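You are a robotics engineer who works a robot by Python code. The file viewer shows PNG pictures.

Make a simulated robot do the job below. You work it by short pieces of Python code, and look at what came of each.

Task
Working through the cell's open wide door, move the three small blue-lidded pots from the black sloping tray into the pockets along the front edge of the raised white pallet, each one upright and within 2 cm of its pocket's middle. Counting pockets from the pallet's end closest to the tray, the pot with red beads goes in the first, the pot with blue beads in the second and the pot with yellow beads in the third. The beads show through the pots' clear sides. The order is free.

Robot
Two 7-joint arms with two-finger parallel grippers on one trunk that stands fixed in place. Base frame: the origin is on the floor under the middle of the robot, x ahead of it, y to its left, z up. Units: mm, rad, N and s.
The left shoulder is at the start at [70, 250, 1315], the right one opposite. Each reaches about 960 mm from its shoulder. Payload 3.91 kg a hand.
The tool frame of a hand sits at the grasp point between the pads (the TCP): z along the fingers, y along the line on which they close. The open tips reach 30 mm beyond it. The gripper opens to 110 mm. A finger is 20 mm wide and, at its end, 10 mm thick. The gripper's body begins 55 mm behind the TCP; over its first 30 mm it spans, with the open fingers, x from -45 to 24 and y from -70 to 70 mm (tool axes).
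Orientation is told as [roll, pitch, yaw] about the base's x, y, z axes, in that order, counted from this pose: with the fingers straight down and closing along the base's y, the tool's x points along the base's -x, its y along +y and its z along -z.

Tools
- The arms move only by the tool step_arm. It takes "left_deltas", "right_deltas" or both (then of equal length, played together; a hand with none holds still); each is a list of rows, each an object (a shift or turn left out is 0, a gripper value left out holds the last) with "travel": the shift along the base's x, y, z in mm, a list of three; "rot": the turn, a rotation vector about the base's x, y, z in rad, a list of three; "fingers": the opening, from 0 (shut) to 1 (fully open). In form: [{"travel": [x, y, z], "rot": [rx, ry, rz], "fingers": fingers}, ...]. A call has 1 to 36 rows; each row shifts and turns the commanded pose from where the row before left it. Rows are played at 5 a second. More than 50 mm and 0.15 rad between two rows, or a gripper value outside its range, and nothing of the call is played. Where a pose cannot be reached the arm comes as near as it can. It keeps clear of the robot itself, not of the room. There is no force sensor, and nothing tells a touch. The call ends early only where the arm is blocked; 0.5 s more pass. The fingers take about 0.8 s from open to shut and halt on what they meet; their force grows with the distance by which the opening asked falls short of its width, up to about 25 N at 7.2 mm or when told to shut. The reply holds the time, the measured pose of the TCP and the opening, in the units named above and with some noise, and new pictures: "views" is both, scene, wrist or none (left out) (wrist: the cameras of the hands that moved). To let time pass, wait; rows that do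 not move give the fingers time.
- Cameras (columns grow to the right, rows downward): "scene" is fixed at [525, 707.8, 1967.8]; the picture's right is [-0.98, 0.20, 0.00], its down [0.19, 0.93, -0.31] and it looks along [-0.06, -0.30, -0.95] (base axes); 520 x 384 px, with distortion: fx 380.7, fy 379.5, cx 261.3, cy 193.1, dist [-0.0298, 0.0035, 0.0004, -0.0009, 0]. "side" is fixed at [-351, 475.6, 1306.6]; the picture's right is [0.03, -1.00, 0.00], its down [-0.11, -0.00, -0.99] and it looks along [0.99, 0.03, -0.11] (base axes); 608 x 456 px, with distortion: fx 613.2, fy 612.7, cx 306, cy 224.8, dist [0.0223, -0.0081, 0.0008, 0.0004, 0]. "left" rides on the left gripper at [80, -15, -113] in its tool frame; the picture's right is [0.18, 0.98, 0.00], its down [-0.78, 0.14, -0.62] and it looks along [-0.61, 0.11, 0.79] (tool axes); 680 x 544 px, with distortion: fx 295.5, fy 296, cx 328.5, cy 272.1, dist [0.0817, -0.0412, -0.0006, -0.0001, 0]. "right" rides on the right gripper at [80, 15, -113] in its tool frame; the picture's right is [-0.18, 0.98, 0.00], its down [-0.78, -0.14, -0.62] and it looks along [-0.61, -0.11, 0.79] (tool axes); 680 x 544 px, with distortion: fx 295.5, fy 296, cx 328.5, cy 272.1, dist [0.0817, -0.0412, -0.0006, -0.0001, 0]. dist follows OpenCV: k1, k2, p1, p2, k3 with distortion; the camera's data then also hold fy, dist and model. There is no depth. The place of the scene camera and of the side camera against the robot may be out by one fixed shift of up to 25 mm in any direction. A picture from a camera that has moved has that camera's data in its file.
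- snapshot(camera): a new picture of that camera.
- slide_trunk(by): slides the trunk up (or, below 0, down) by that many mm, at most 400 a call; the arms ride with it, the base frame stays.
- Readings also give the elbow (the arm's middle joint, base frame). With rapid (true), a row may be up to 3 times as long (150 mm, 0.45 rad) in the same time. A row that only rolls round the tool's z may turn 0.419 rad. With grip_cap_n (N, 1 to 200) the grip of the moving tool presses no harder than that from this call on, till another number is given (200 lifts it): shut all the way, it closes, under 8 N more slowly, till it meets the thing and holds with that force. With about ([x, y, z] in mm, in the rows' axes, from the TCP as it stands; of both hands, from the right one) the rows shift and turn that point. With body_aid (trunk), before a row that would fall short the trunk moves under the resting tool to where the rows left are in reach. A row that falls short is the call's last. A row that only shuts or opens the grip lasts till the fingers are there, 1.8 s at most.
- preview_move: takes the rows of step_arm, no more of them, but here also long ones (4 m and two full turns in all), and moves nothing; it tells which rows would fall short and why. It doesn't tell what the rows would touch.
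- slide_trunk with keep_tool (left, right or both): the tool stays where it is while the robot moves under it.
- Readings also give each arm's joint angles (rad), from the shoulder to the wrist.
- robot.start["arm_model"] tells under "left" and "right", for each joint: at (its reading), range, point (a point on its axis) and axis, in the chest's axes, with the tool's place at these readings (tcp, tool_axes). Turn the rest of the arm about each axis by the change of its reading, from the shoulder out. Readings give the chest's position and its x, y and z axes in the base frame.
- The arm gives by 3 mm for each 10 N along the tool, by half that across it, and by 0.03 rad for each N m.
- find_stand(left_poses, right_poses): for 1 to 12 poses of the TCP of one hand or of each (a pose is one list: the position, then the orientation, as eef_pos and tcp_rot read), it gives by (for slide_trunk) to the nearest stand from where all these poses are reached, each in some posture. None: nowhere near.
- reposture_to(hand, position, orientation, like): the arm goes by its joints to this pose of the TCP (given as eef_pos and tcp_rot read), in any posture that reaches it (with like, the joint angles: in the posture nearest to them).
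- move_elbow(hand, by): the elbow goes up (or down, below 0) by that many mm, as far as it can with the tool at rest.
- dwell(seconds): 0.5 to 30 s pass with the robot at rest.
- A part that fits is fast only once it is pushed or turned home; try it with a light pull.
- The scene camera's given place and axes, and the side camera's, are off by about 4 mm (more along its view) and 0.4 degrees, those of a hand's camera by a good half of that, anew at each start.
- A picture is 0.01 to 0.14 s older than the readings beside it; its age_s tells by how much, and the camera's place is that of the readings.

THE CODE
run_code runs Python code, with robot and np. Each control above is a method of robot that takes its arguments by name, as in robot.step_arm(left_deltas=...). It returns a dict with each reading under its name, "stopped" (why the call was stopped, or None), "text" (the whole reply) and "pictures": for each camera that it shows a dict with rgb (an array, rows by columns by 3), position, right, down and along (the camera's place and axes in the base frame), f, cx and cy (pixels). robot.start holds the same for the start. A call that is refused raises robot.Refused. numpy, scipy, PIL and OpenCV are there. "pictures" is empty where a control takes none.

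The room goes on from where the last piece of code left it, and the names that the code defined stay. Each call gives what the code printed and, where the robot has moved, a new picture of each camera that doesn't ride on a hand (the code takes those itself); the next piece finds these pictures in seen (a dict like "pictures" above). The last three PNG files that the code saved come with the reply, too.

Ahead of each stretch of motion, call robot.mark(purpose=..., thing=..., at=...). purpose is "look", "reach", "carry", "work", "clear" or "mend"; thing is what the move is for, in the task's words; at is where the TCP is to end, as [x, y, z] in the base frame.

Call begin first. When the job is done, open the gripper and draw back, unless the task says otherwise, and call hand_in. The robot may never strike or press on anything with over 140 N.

Request:
begin()

```text
The code runs in /workdir/runs/start0.
clock: 0.0
left_eef_pos: [451.9, 542.0, 1329.5]
left_tcp_rot: [-0.001, 0.0, 0.0]
left_grip_width: 110.0
left_joint angles: [0.044, 2.08, 0.066, 1.773, 2.089, -1.569, 0.209]
left_elbow: [80.5, 597.5, 1513.5]
right_eef_pos: [424.3, 14.0, 1350.2]
right_tcp_rot: [0.001, 0.002, 0.0]
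right_grip_width: 110.0
right_joint angles: [1.815, 0.26, -1.206, 1.862, -1.206, 1.897, -1.436]
right_elbow: [449.7, -334.7, 1416.6]
trunk travel left (down, up): [-750.0, 190.0]
chest position: [3.4, 1.2, 1315.3]
chest axes: [[1.0, 0.0, -0.0031], [0.0, 1.0, -0.0017], [0.0031, 0.0017, 1.0]]
at 0 s; pictures: scene, side
```

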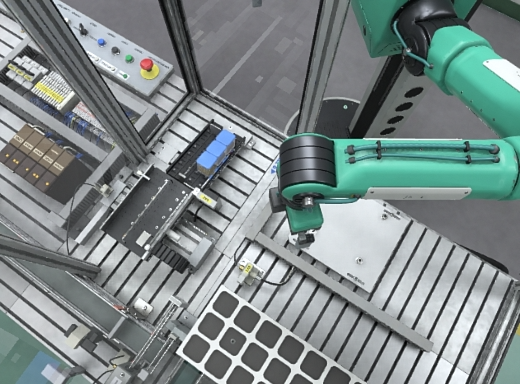

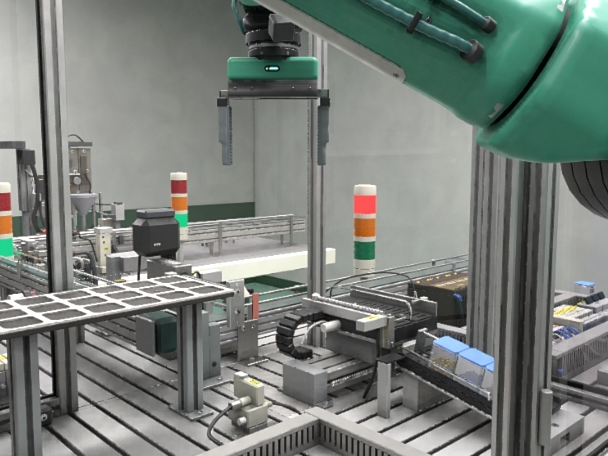

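```python
import numpy as np, cv2
from PIL import Image
print(robot.start.keys())
print(robot.start['text'] if 'text' in robot.start else '')
print(robot.start['arm_model'])
P={}
for c in ['scene','side','left','right']:
    r=robot.snapshot(camera=c)
    P[c]=r['pictures'][c]
    print(c,{k:v for k,v in P[c].items() if k!='rgb'})
def save(name,rgb,box=None,s=2):
    im=Image.fromarray(rgb)
    if box: im=im.crop(box)
    im=im.resize((int(im.width*s),int(im.height*s)),Image.BICUBIC)
    im.save(name)
save('left0.png',P['left']['rgb'],s=2)
save('right0.png',P['right']['rgb'],s=2)
save('scene0.png',P['scene']['rgb'],s=3)
```

```text
dict_keys(['stopped', 'text', 'clock', 'left_eef_pos', 'left_tcp_rot', 'left_grip_width', 'left_joint angles', 'left_elbow', 'right_eef_pos', 'right_tcp_rot', 'right_grip_width', 'right_joint angles', 'right_elbow', 'trunk travel left (down, up)', 'chest position', 'chest axes', 'pictures', 'arm_model'])
clock: 0.0
left_eef_pos: [451.9, 542.0, 1329.5]
left_tcp_rot: [-0.001, 0.0, 0.0]
left_grip_width: 110.0
left_joint angles: [0.044, 2.08, 0.066, 1.773, 2.089, -1.569, 0.209]
left_elbow: [80.5, 597.5, 1513.5]
right_eef_pos: [424.3, 14.0, 1350.2]
right_tcp_rot: [0.001, 0.002, 0.0]
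right_grip_width: 110.0
right_joint angles: [1.815, 0.26, -1.206, 1.862, -1.206, 1.897, -1.436]
right_elbow: [449.7, -334.7, 1416.6]
trunk travel left (down, up): [-750.0, 190.0]
chest position: [3.4, 1.2, 1315.3]
chest axes: [[1.0, 0.0, -0.0031], [0.0, 1.0, -0.0017], [0.0031, 0.0017, 1.0]]
{'left': {'at': [0.04294, 2.07991, 0.06562, 1.77291, 2.08968, -1.56818, 0.20874], 'range': [[-1.15192, 2.96706], [-0.40143, 2.56563], [-2.56563, 2.56563], [0.03491, 2.51327], [-2.86234, 2.86234], [-2.00713, 2.00713], [-3.00197, 3.00197]], 'point': [[65.9, 172.1, 0.8], [65.9, 247.7, 1.0], [63.2, 352.4, 59.6], [76.9, 596.0, 198.4], [196.3, 588.5, 208.7], [442.4, 536.5, 209.5], [442.8, 536.7, 154.5]], 'axis': [[0.0, -1.0, -0.0017], [0.9989, -0.0001, 0.046], [0.0224, -0.8723, -0.4884], [0.1056, 0.4879, -0.8665], [-0.9784, 0.2066, -0.0029], [-0.2066, -0.9784, -0.0038], [-0.0062, -0.0026, 1.0]], 'slides': [False, False, False, False, False, False, False], 'tcp': [443.6, 537.0, 19.5], 'tool_axes': [[-1.0, -0.0007, -0.0062], [-0.0007, 1.0, 0.0026], [0.0062, 0.0026, -1.0]]}, 'right': {'at': [1.81567, 0.26093, -1.2055, 1.86139, -1.2055, 1.89647, -1.43588], 'range': [[-1.15192, 2.96706], [-0.40143, 2.56563], [-2.56563, 2.56563], [0.03491, 2.51327], [-2.86234, 2.86234], [-2.00713, 2.00713], [-3.00197, 3.00197]], 'point': [[65.9, -176.7, 0.2], [65.9, -252.3, 0.1], [178.3, -283.3, 28.5], [443.5, -337.6, 102.9], [447.0, -226.3, 147.9], [414.7, 9.7, 229.0], [414.9, 9.8, 174.0]], 'axis': [[0.0, -1.0, -0.0017], [0.2455, 0.0017, -0.9694], [0.9366, -0.2583, 0.2367], [-0.3186, -0.3467, 0.8822], [-0.1287, 0.9379, 0.3221], [-0.991, -0.1341, -0.0056], [0.0053, 0.003, -1.0]], 'slides': [False, False, False, False, False, False, False], 'tcp': [415.7, 10.2, 39.0], 'tool_axes': [[-1.0, 0.0004, -0.0053], [0.0004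, 1.0, 0.003], [0.0053, 0.003, -1.0]]}}
scene {'position': array([ 525. ,  707.8, 1967.8]), 'right': array([-0.9793,  0.2023,  0.    ]), 'down': array([ 0.1923,  0.9308, -0.3108]), 'along': array([-0.0629, -0.3044, -0.9505]), 'f': 380.7, 'cx': 261.3, 'cy': 193.1, 'fy': 379.5, 'dist': array([-0.0298,  0.0035,  0.0004, -0.0009,  0.    ]), 'model': 'radial', 'age_s': 0.105}
side {'position': array([-351. ,  475.6, 1306.6]), 'right': array([ 0.0269, -0.9996,  0.    ]), 'down': array([-0.1127, -0.003 , -0.9936]), 'along': array([ 0.9933,  0.0268, -0.1127]), 'f': 613.2, 'cx': 306.0, 'cy': 224.8, 'fy': 612.7, 'dist': array([ 0.0223, -0.0081,  0.0008,  0.0004,  0.    ]), 'model': 'radial', 'age_s': 0.091}
left {'position': array([ 371.4,  527. , 1441.5]), 'right': array([-0.1782,  0.984 , -0.0013]), 'down': array([0.7764, 0.1415, 0.6142]), 'along': array([ 0.6045,  0.1085, -0.7892]), 'f': 295.5, 'cx': 328.5, 'cy': 272.1, 'fy': 296.0, 'dist': array([ 0.0817, -0.0412, -0.0006, -0.0001,  0.    ]), 'model': 'radial', 'age_s': 0.102}
right {'position': array([ 344.5,   29.5, 1464.4]), 'right': array([ 1.786e-01,  9.839e-01, -5.000e-04]), 'down': array([ 0.7757, -0.1405,  0.6152]), 'along': array([ 0.6053, -0.1103, -0.7883]), 'f': 295.5, 'cx': 328.5, 'cy': 272.1, 'fy': 296.0, 'dist': array([ 0.0817, -0.0412, -0.0006, -0.0001,  0.    ]), 'model': 'radial', 'age_s': 0.086}
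at 0 s; pictures: left0.png, right0.png, scene0.png
```

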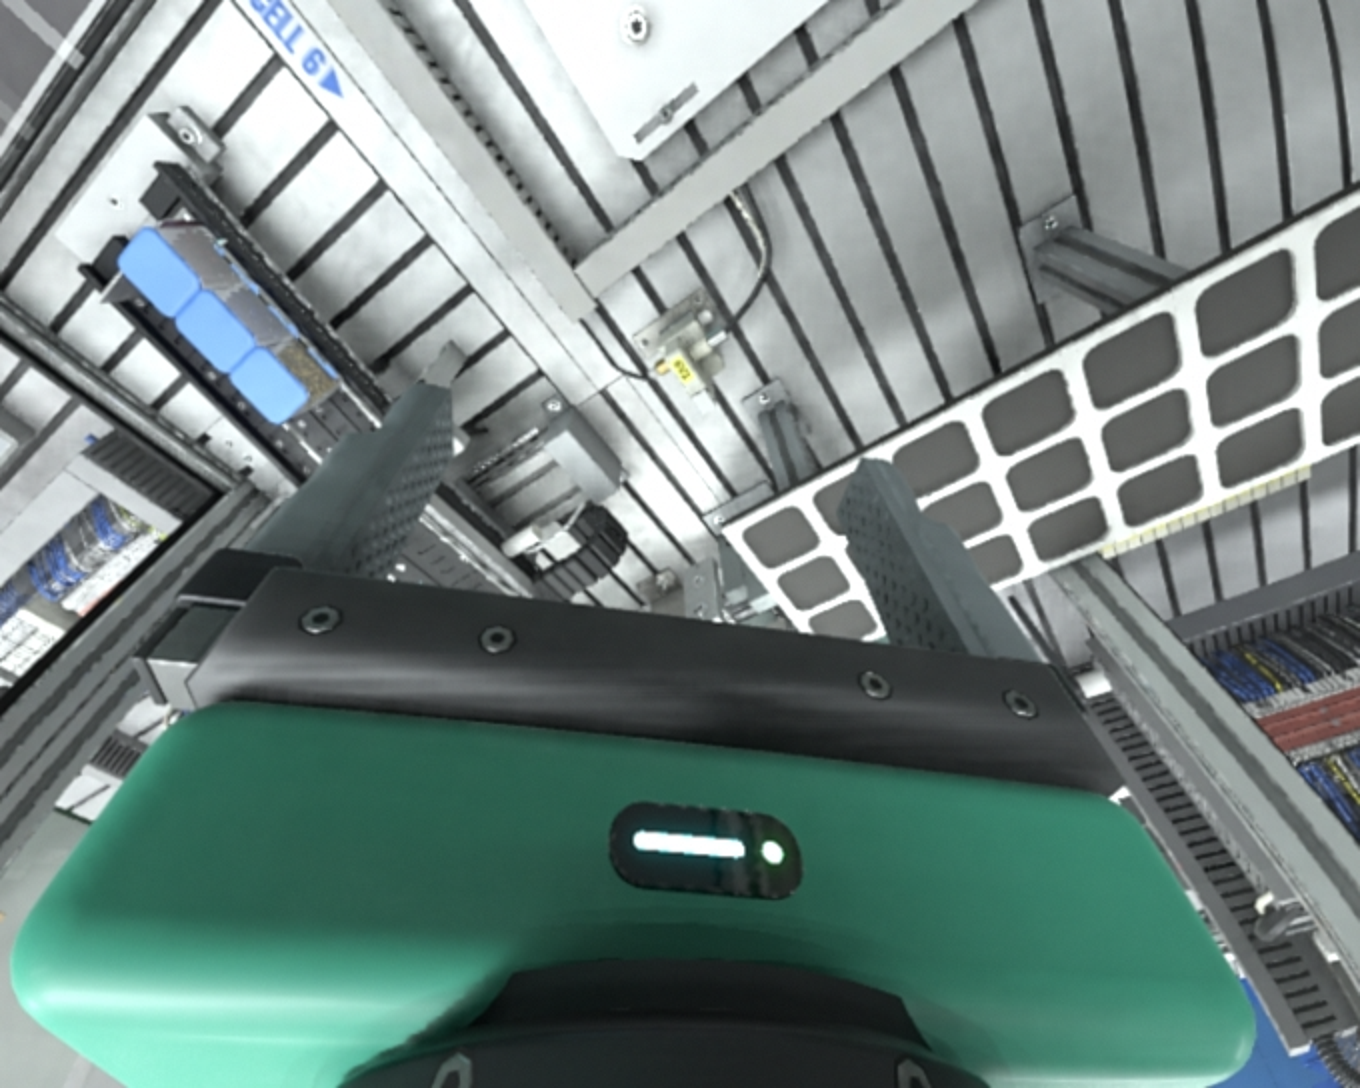

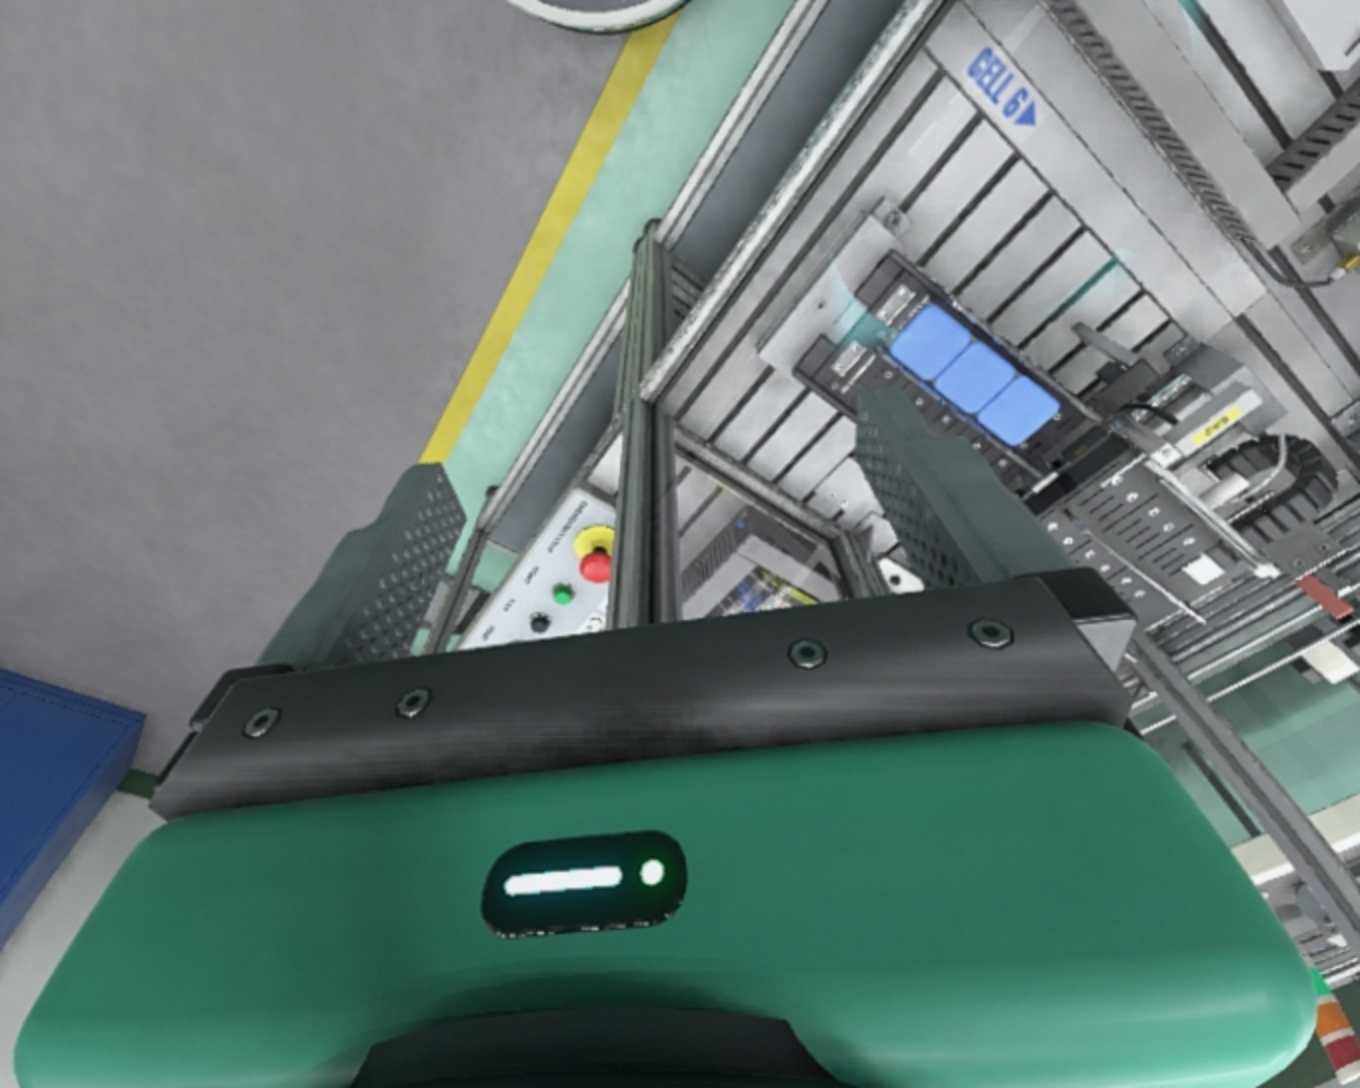

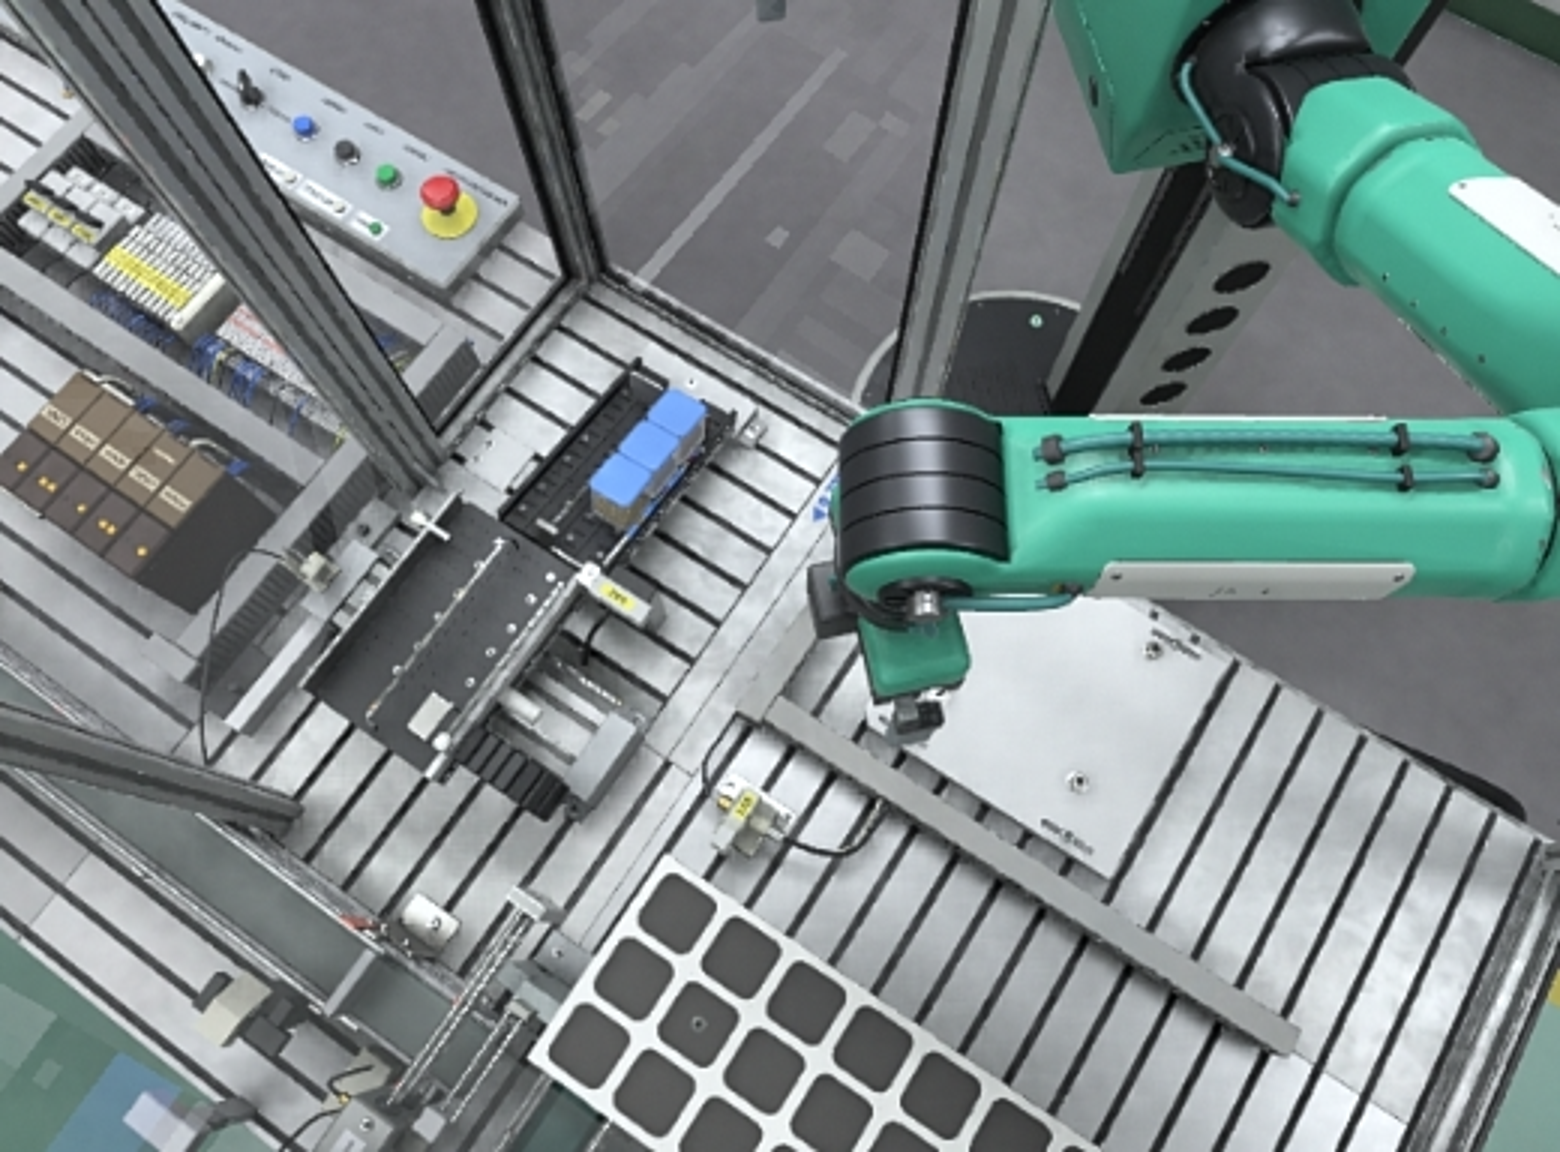

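```python
def avg(c,n=6):
    ims=[robot.snapshot(camera=c)['pictures'][c] for _ in range(n)]
    p=dict(ims[-1]); p['rgb']=np.mean([i['rgb'].astype(float) for i in ims],0).round().astype(np.uint8)
    for k in ['position','right','down','along']: p[k]=np.mean([i[k] for i in ims],0)
    return p
for c in P: P[c]=avg(c)
from PIL import ImageDraw
def crop(name,p,box,s,pts=None,grid=10,lines=None):
    rgb=p['rgb'] if isinstance(p,dict) else p
    im=Image.fromarray(rgb).crop(box)
    im=im.resize((int(im.width*s),int(im.height*s)),Image.BICUBIC)
    d=ImageDraw.Draw(im)
    T=lambda u,v:((u-box[0]+0.5)*s,(v-box[1]+0.5)*s)
    if grid:
        for u in range((box[0]//grid+1)*grid,box[2],grid):
            x=T(u,0)[0]; d.line([(x,0),(x,8)],fill=(255,0,0)); d.text((x+2,8),str(u),fill=(255,0,0))
        for v in range((box[1]//grid+1)*grid,box[3],grid):
            y=T(0,v)[1]; d.line([(0,y),(8,y)],fill=(255,0,0)); d.text((10,y-5),str(v),fill=(255,0,0))
    if pts is not None:
        for q in pts:
            x,y=T(*q); d.ellipse([x-2,y-2,x+2,y+2],outline=(255,0,255))
    if lines is not None:
        for L in lines:
            d.line([T(*q) for q in L],fill=(255,255,0),width=1)
    im.save(name)
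crop('a.png',P['side'],(380,280,560,440),7)
crop('b.png',P['left'],(20,40,240,260),6)
crop('c.png',P['right'],(370,80,590,280),6)
```

```text
at 0 s; pictures: a.png, b.png, c.png
```

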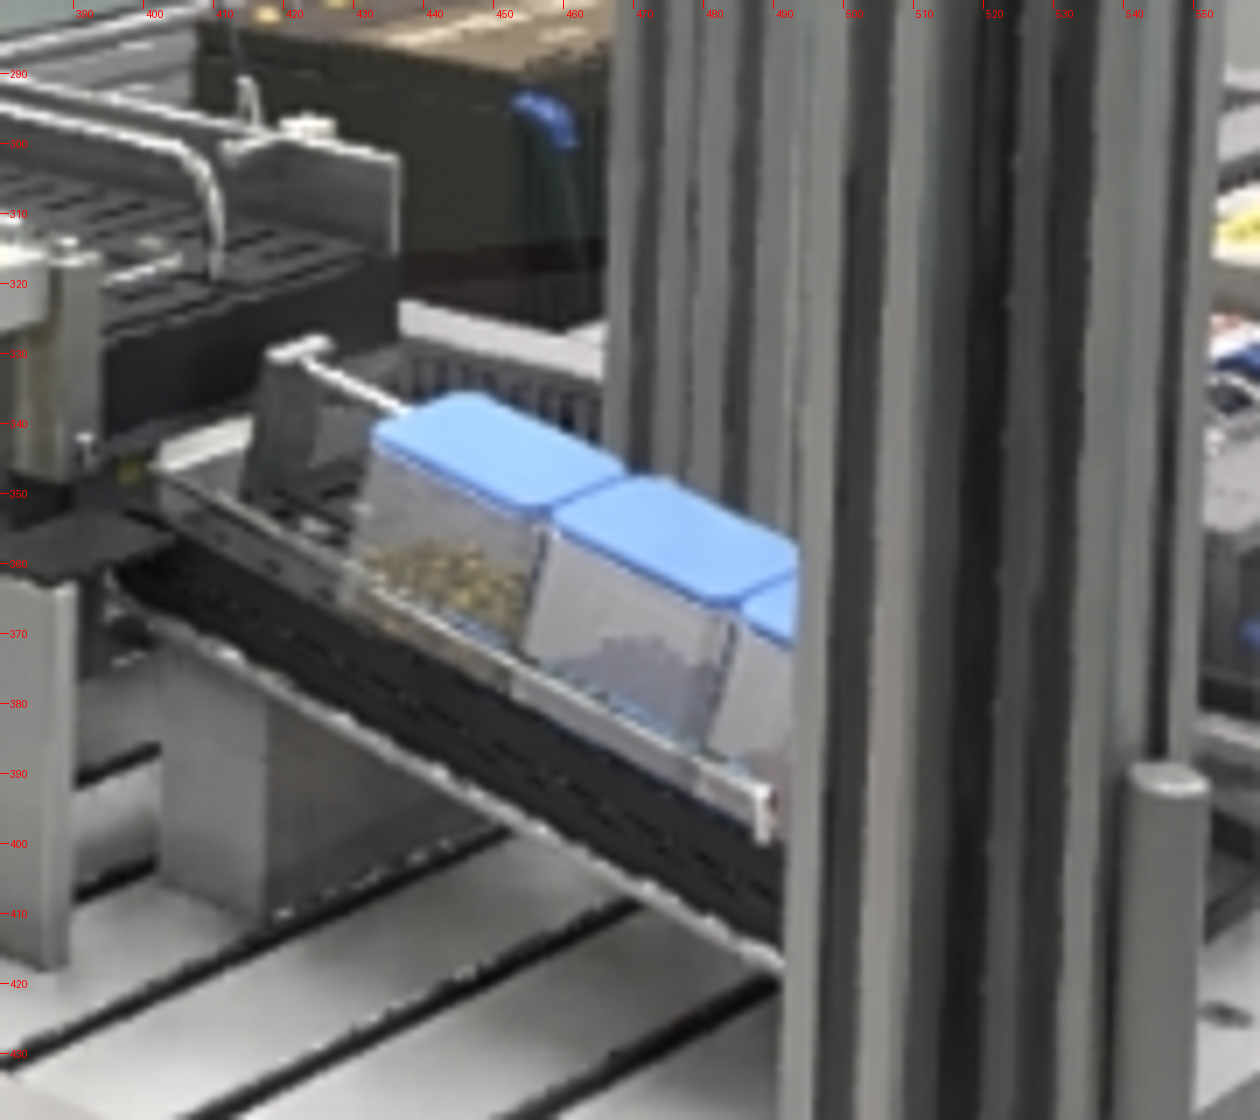

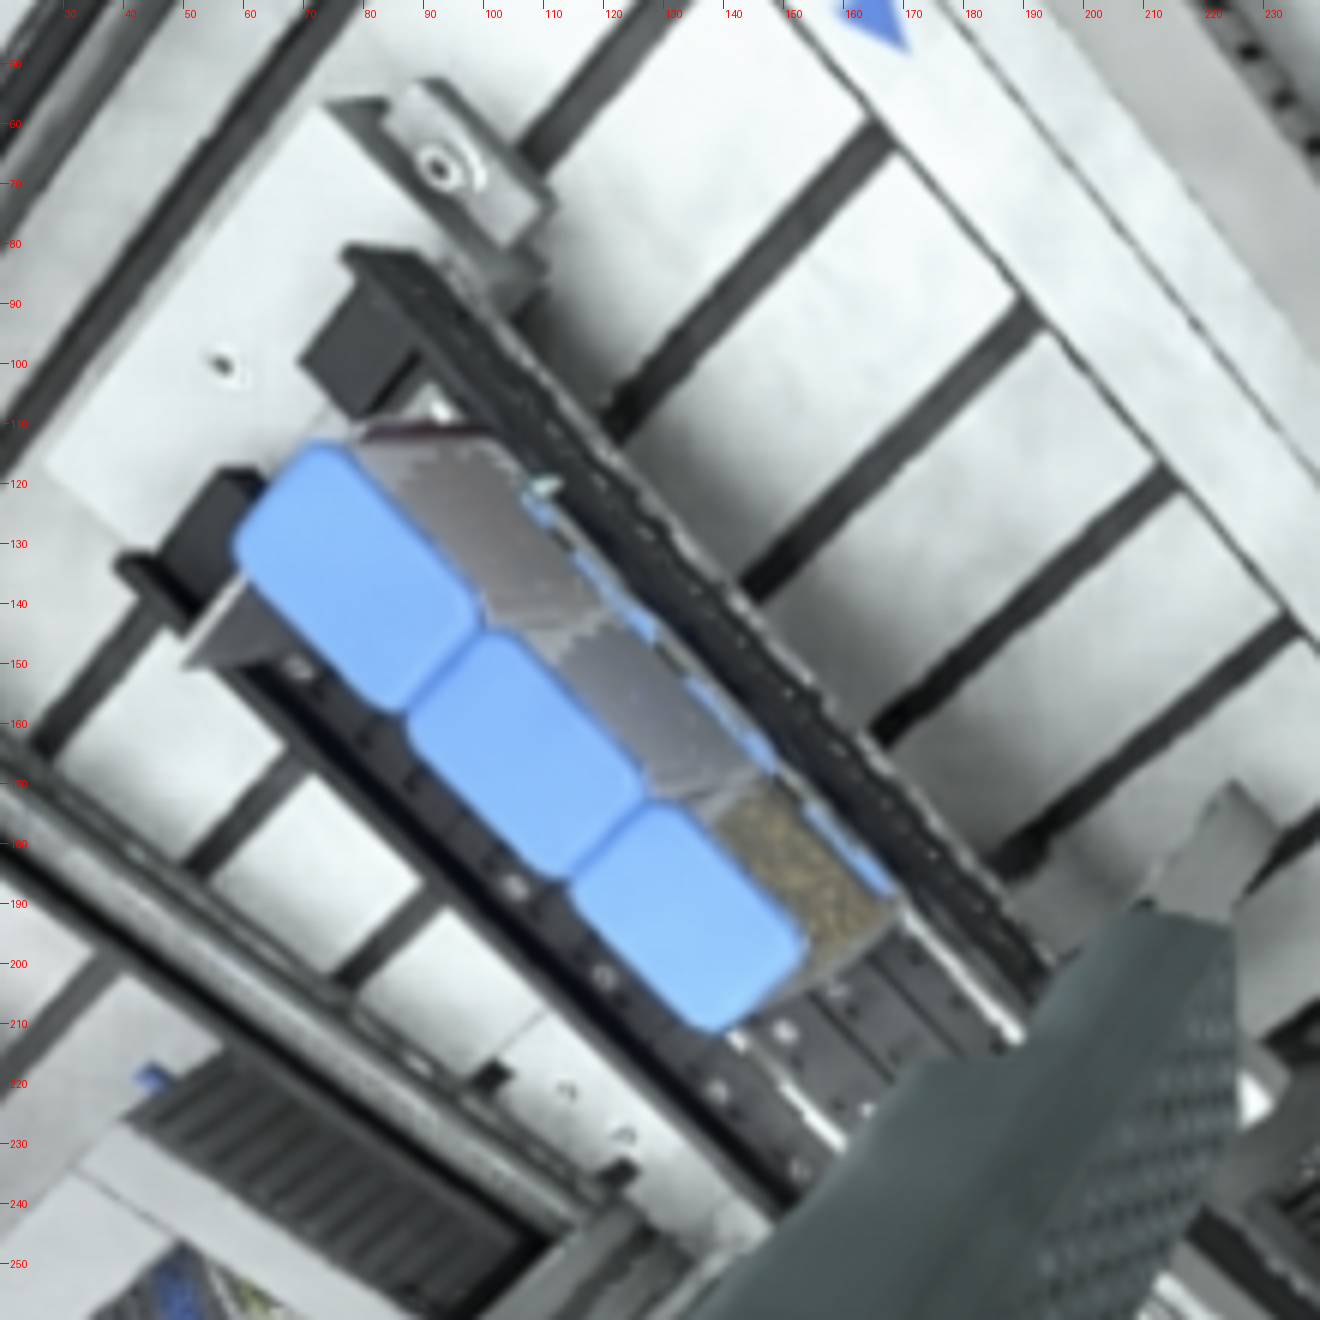

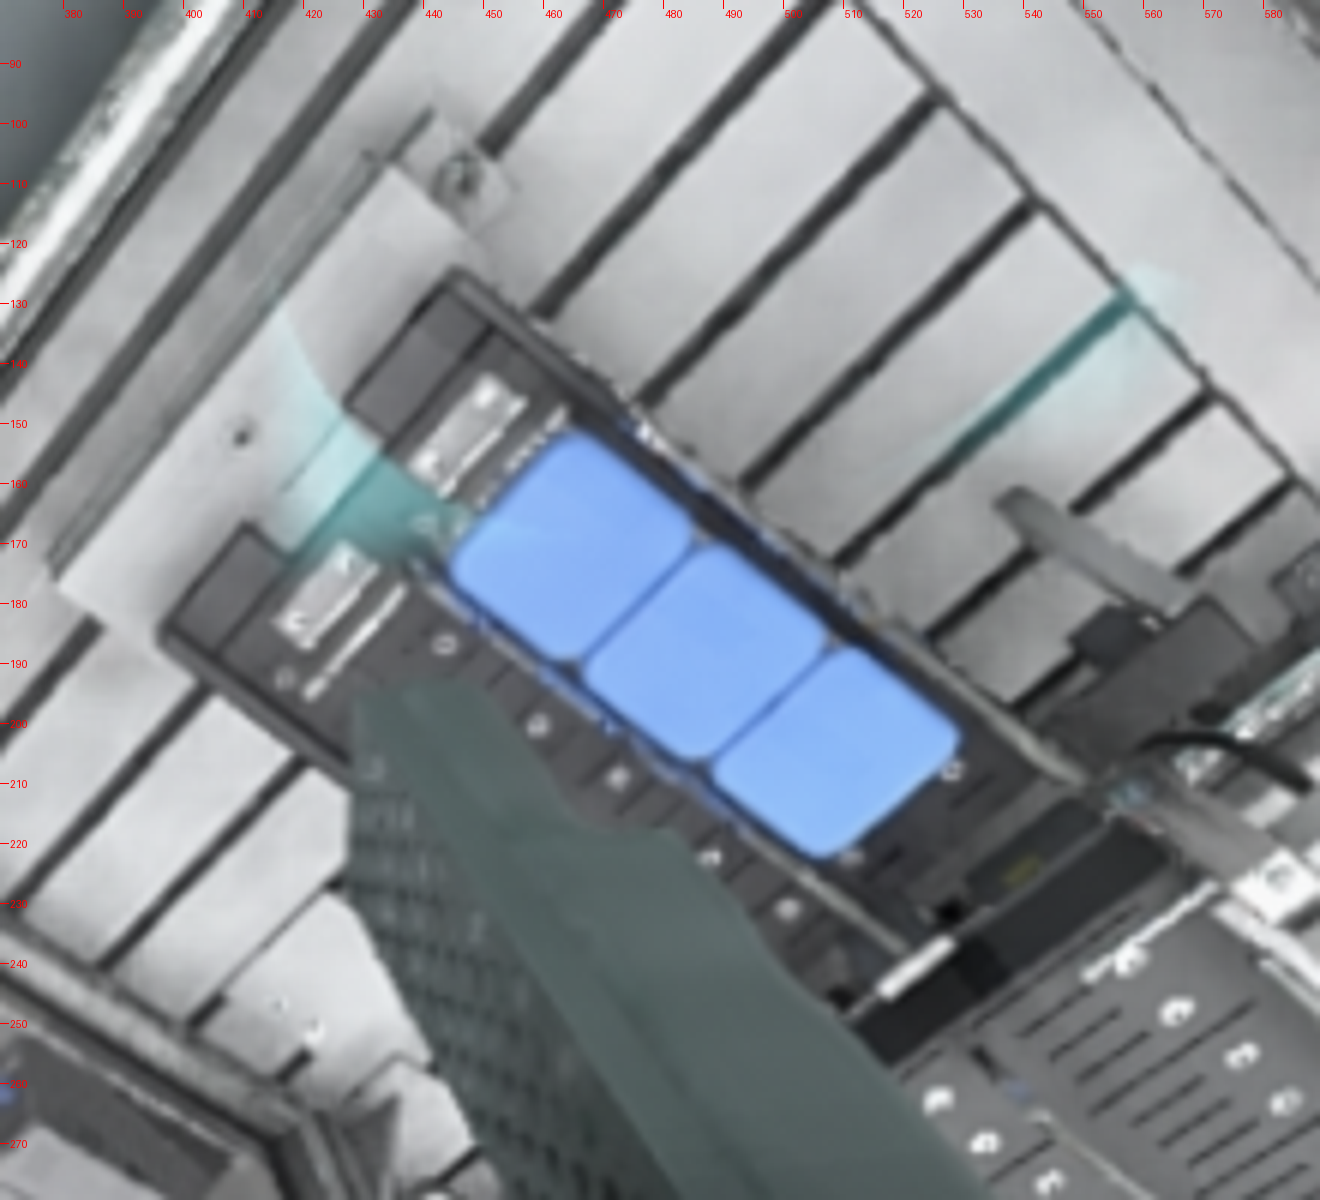

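```python
crop('d.png',P['side'],(0,0,608,456),2.5,grid=50)
crop('e.png',P['scene'],(150,100,290,220),9)
crop('f.png',P['scene'],(160,270,380,384),7)
```

```text
at 0 s; pictures: d.png, e.png, f.png
```

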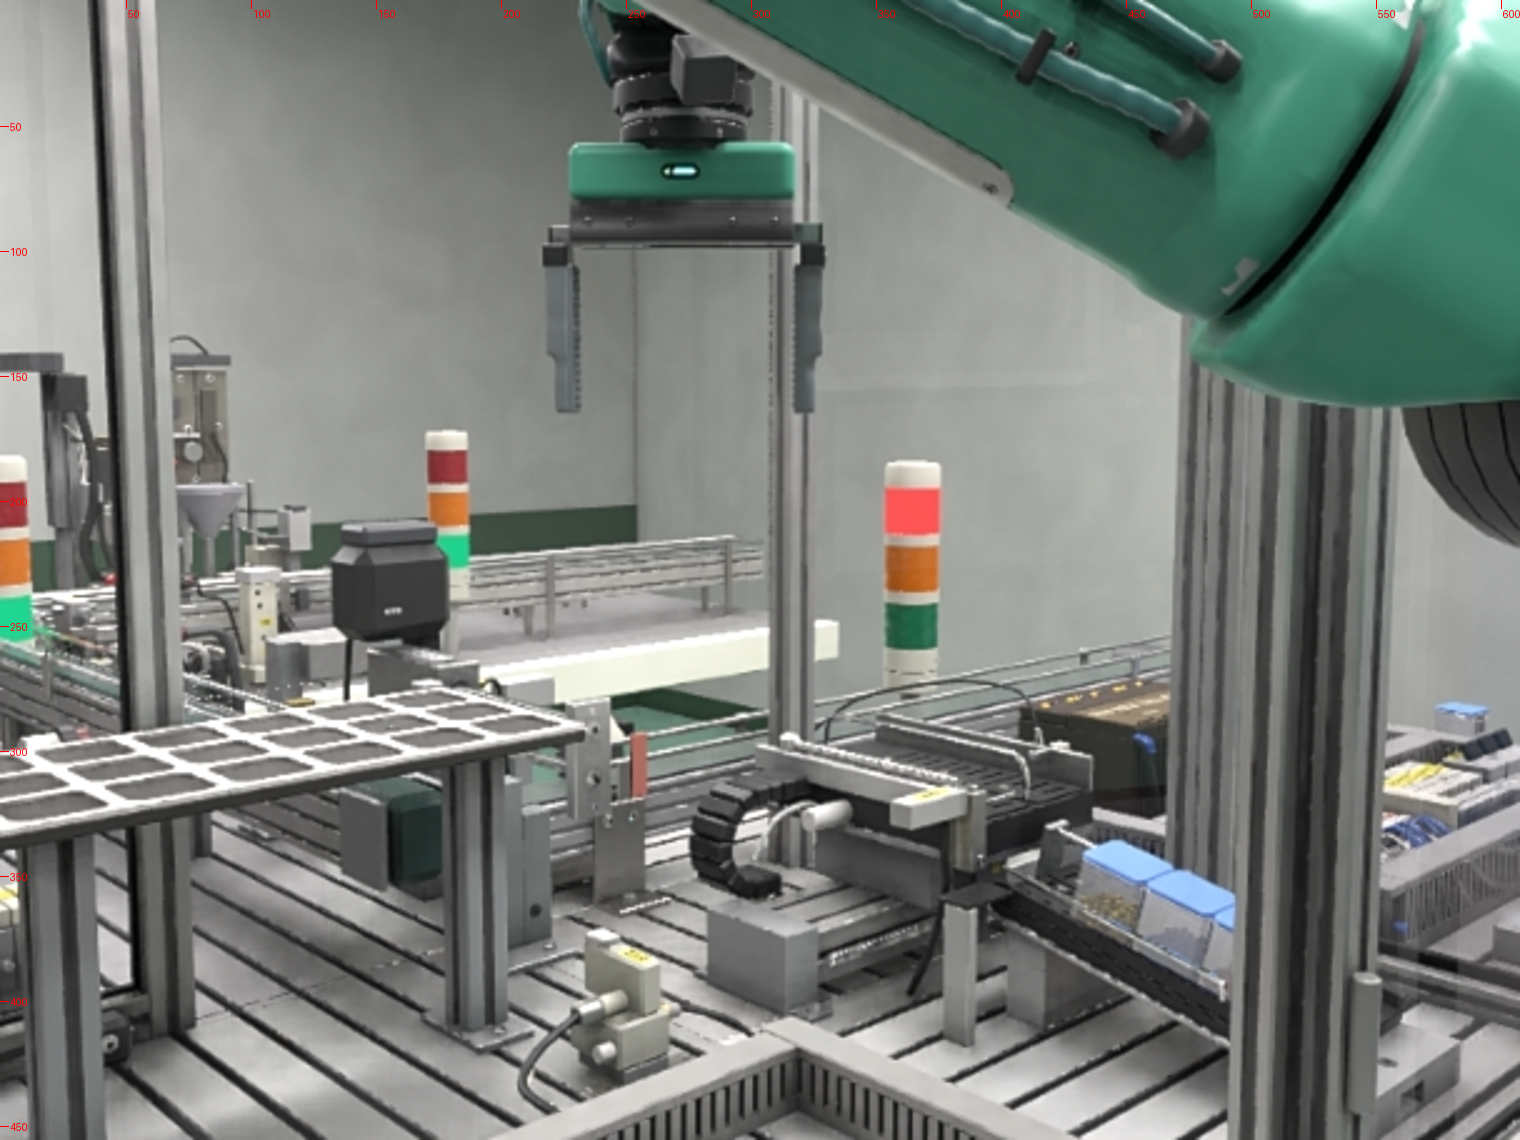

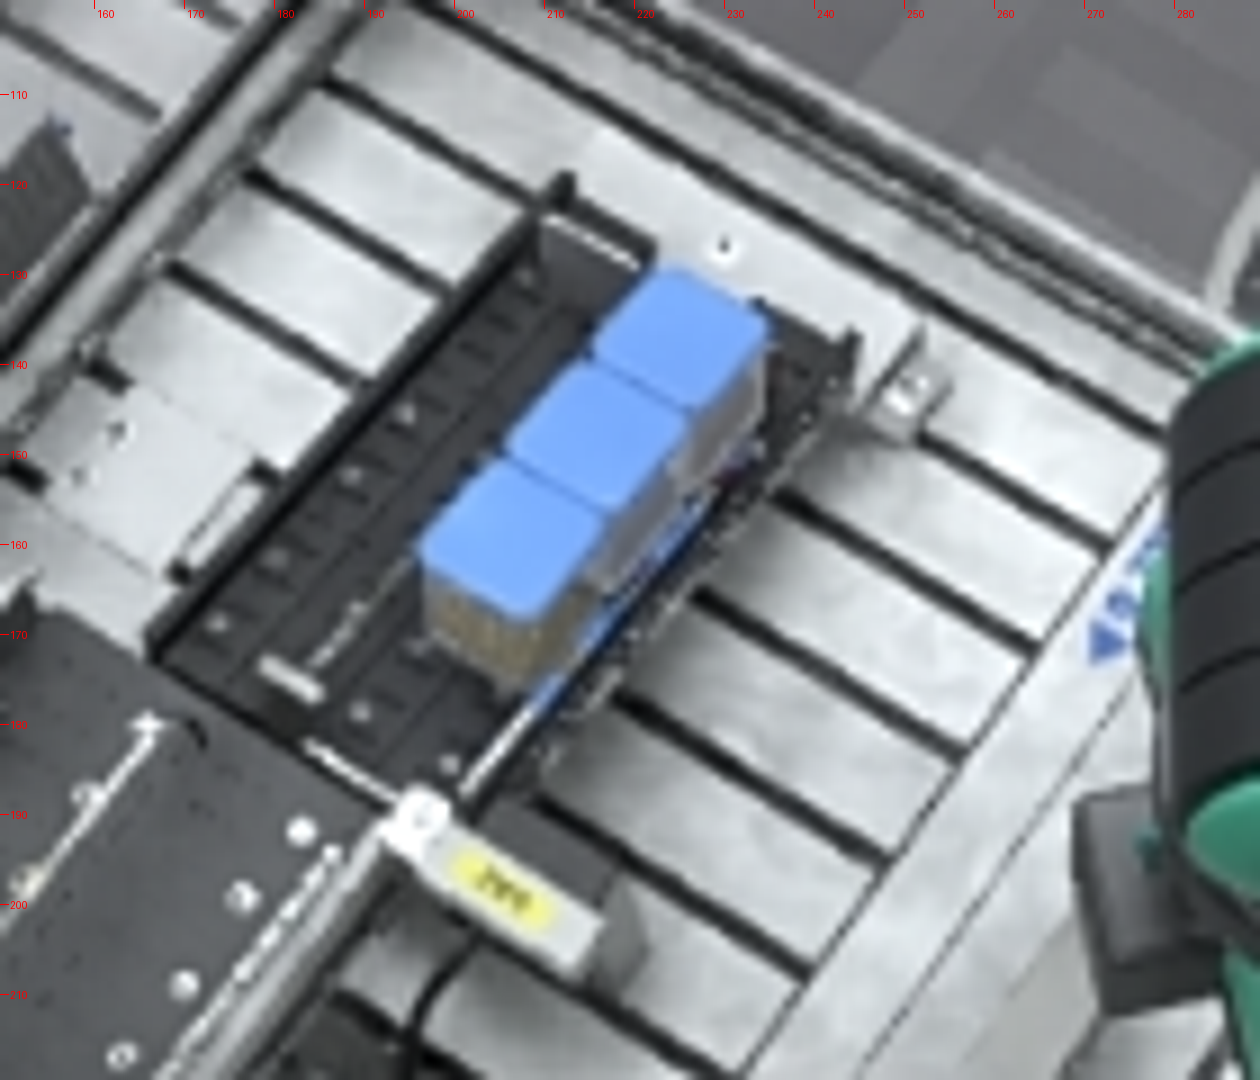

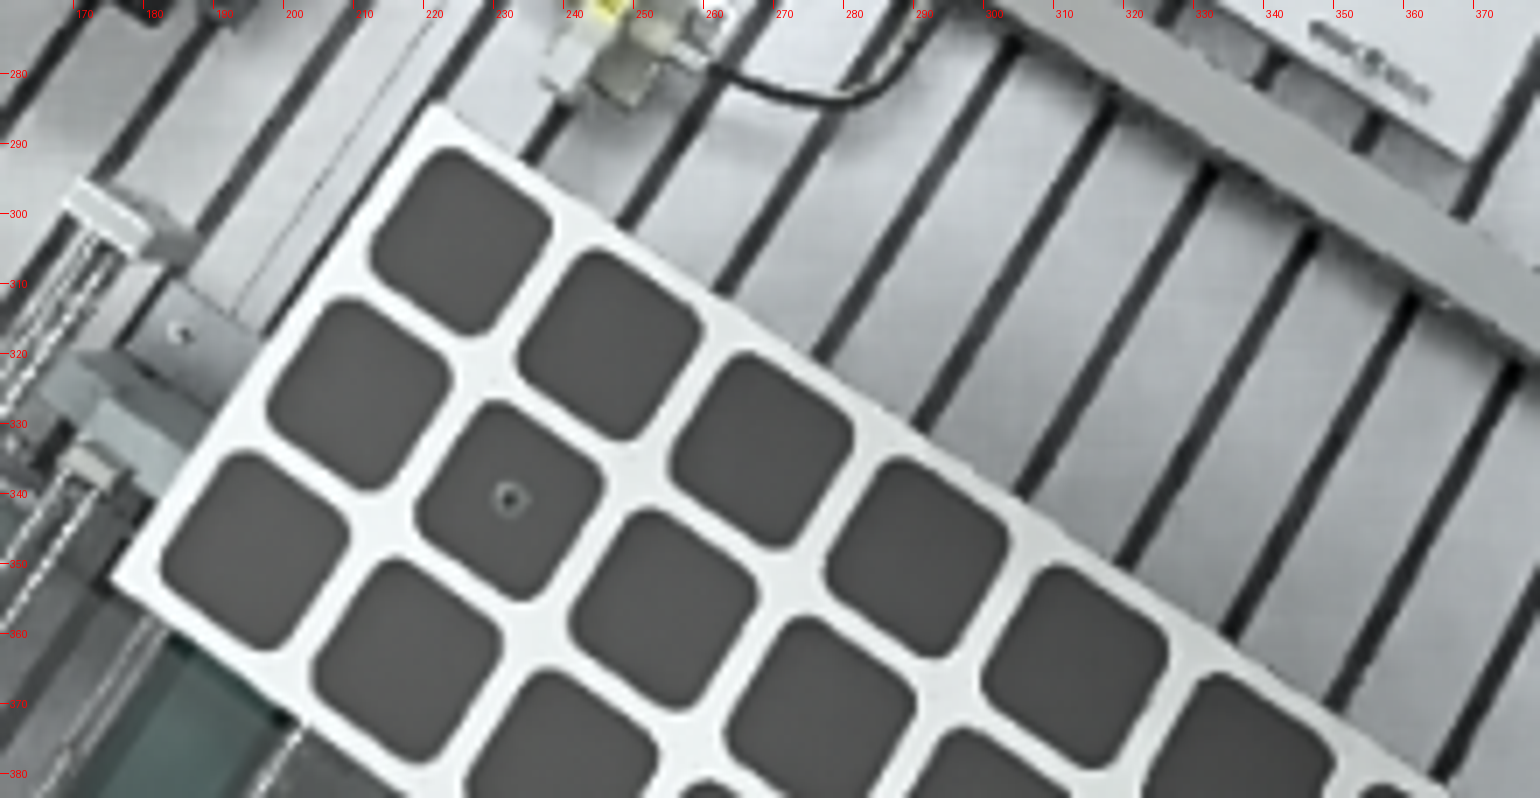

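```python
from scipy.spatial.transform import Rotation as Rot
from scipy.optimize import least_squares
np.set_printoptions(precision=1,suppress=True,linewidth=160)
def KD(p): return np.array([[p['f'],0,p['cx']],[0,p['fy'],p['cy']],[0,0,1.]]),np.array(p['dist'],float)
def Rc(p):
    R=np.array([p['right'],p['down'],p['along']],float).T
    u,s,vt=np.linalg.svd(R); return u@vt
def ray(p,uv):
    K,D=KD(p)
    n=cv2.undistortPointsIter(np.array(uv,float).reshape(1,1,2),K,D,None,None,(3,100,1e-10)).ravel()
    d=Rc(p)@np.array([n[0],n[1],1.]); return np.array(p['position'],float),d/np.linalg.norm(d)
def proj(p,X):
    K,D=KD(p); X=np.atleast_2d(np.array(X,float))
    Y=(X-p['position'])@Rc(p)
    x=Y[:,0]/Y[:,2]; y=Y[:,1]/Y[:,2]; r2=x*x+y*y
    k=1+D[0]*r2+D[1]*r2**2+D[4]*r2**3
    xd=x*k+2*D[2]*x*y+D[3]*(r2+2*x*x); yd=y*k+D[2]*(r2+2*y*y)+2*D[3]*x*y
    return np.stack([K[0,0]*xd+K[0,2],K[1,1]*yd+K[1,2]],1)
def tri(obs):
    A=np.zeros((3,3)); b=np.zeros(3); rs=[]
    for p,uv in obs:
        o,d=ray(p,uv); M=np.eye(3)-np.outer(d,d); A+=M; b+=M@o; rs.append((o,M))
    X=np.linalg.solve(A,b); return X,np.array([np.linalg.norm(M@(X-o)) for o,M in rs])
def onz(p,uv,z):
    o,d=ray(p,uv); return o+d*(z-o[2])/d[2]
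def C(box0,s,x,y): return (box0[0]+x/s-0.5,box0[1]+y/s-0.5)
L=lambda x,y:C((20,40),6,x,y); Rr=lambda x,y:C((370,80),6,x,y); S=lambda x,y:C((150,100),9,x,y); D_=lambda x,y:C((380,280),7,x,y)
obs={
 'red':{'left':L(357,577),'right':Rr(573,546),'scene':S(680,338)},
 'blue':{'left':L(524,755),'right':Rr(704,652),'scene':S(598,433),'side':D_(678,537)},
 'yellow':{'left':L(686,916),'right':Rr(834,752),'scene':S(512,537),'side':D_(499,448)},
 'hole':{'left':L(223,365),'right':Rr(241,437),'scene':S(724,245)},
 'screw':{'left':L(440,170),'right':Rr(463,180),'scene':S(905,392)},
}
for k,o in obs.items():
    print(k,'LR',*tri([(P[c],o[c]) for c in ['left','right']]),'all',*tri([(P[c],o[c]) for c in o]))
crop('a.png',P['left'],(340,90,680,340),4.5)
crop('b.png',P['side'],(0,250,300,456),5)
crop('c.png',P['right'],(440,0,680,340),4)
```

```text
red LR [543.8 209.4 994.8] [1.4 1.4] all [536.8 211.4 999.6] [ 4.1  7.3 10. ]
blue LR [ 575.   241.9 1004.8] [1.4 1.4] all [ 567.9  241.8 1004.7] [ 5.3  7.8 10.6  4.1]
yellow LR [ 605.5  275.1 1013.8] [1.7 1.7] all [ 598.2  274.8 1014.4] [ 4.9  7.9 10.1  4. ]
hole LR [524.4 140.5 921.8] [1.3 1.3] all [517.1 143.2 927.8] [ 4.7  7.6 10.8]
screw LR [472.3 200.7 913.9] [0.6 0.6] all [466.5 203.2 917. ] [ 4.5  6.7 10.8]
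at 0 s; pictures: a.png, b.png, c.png
```

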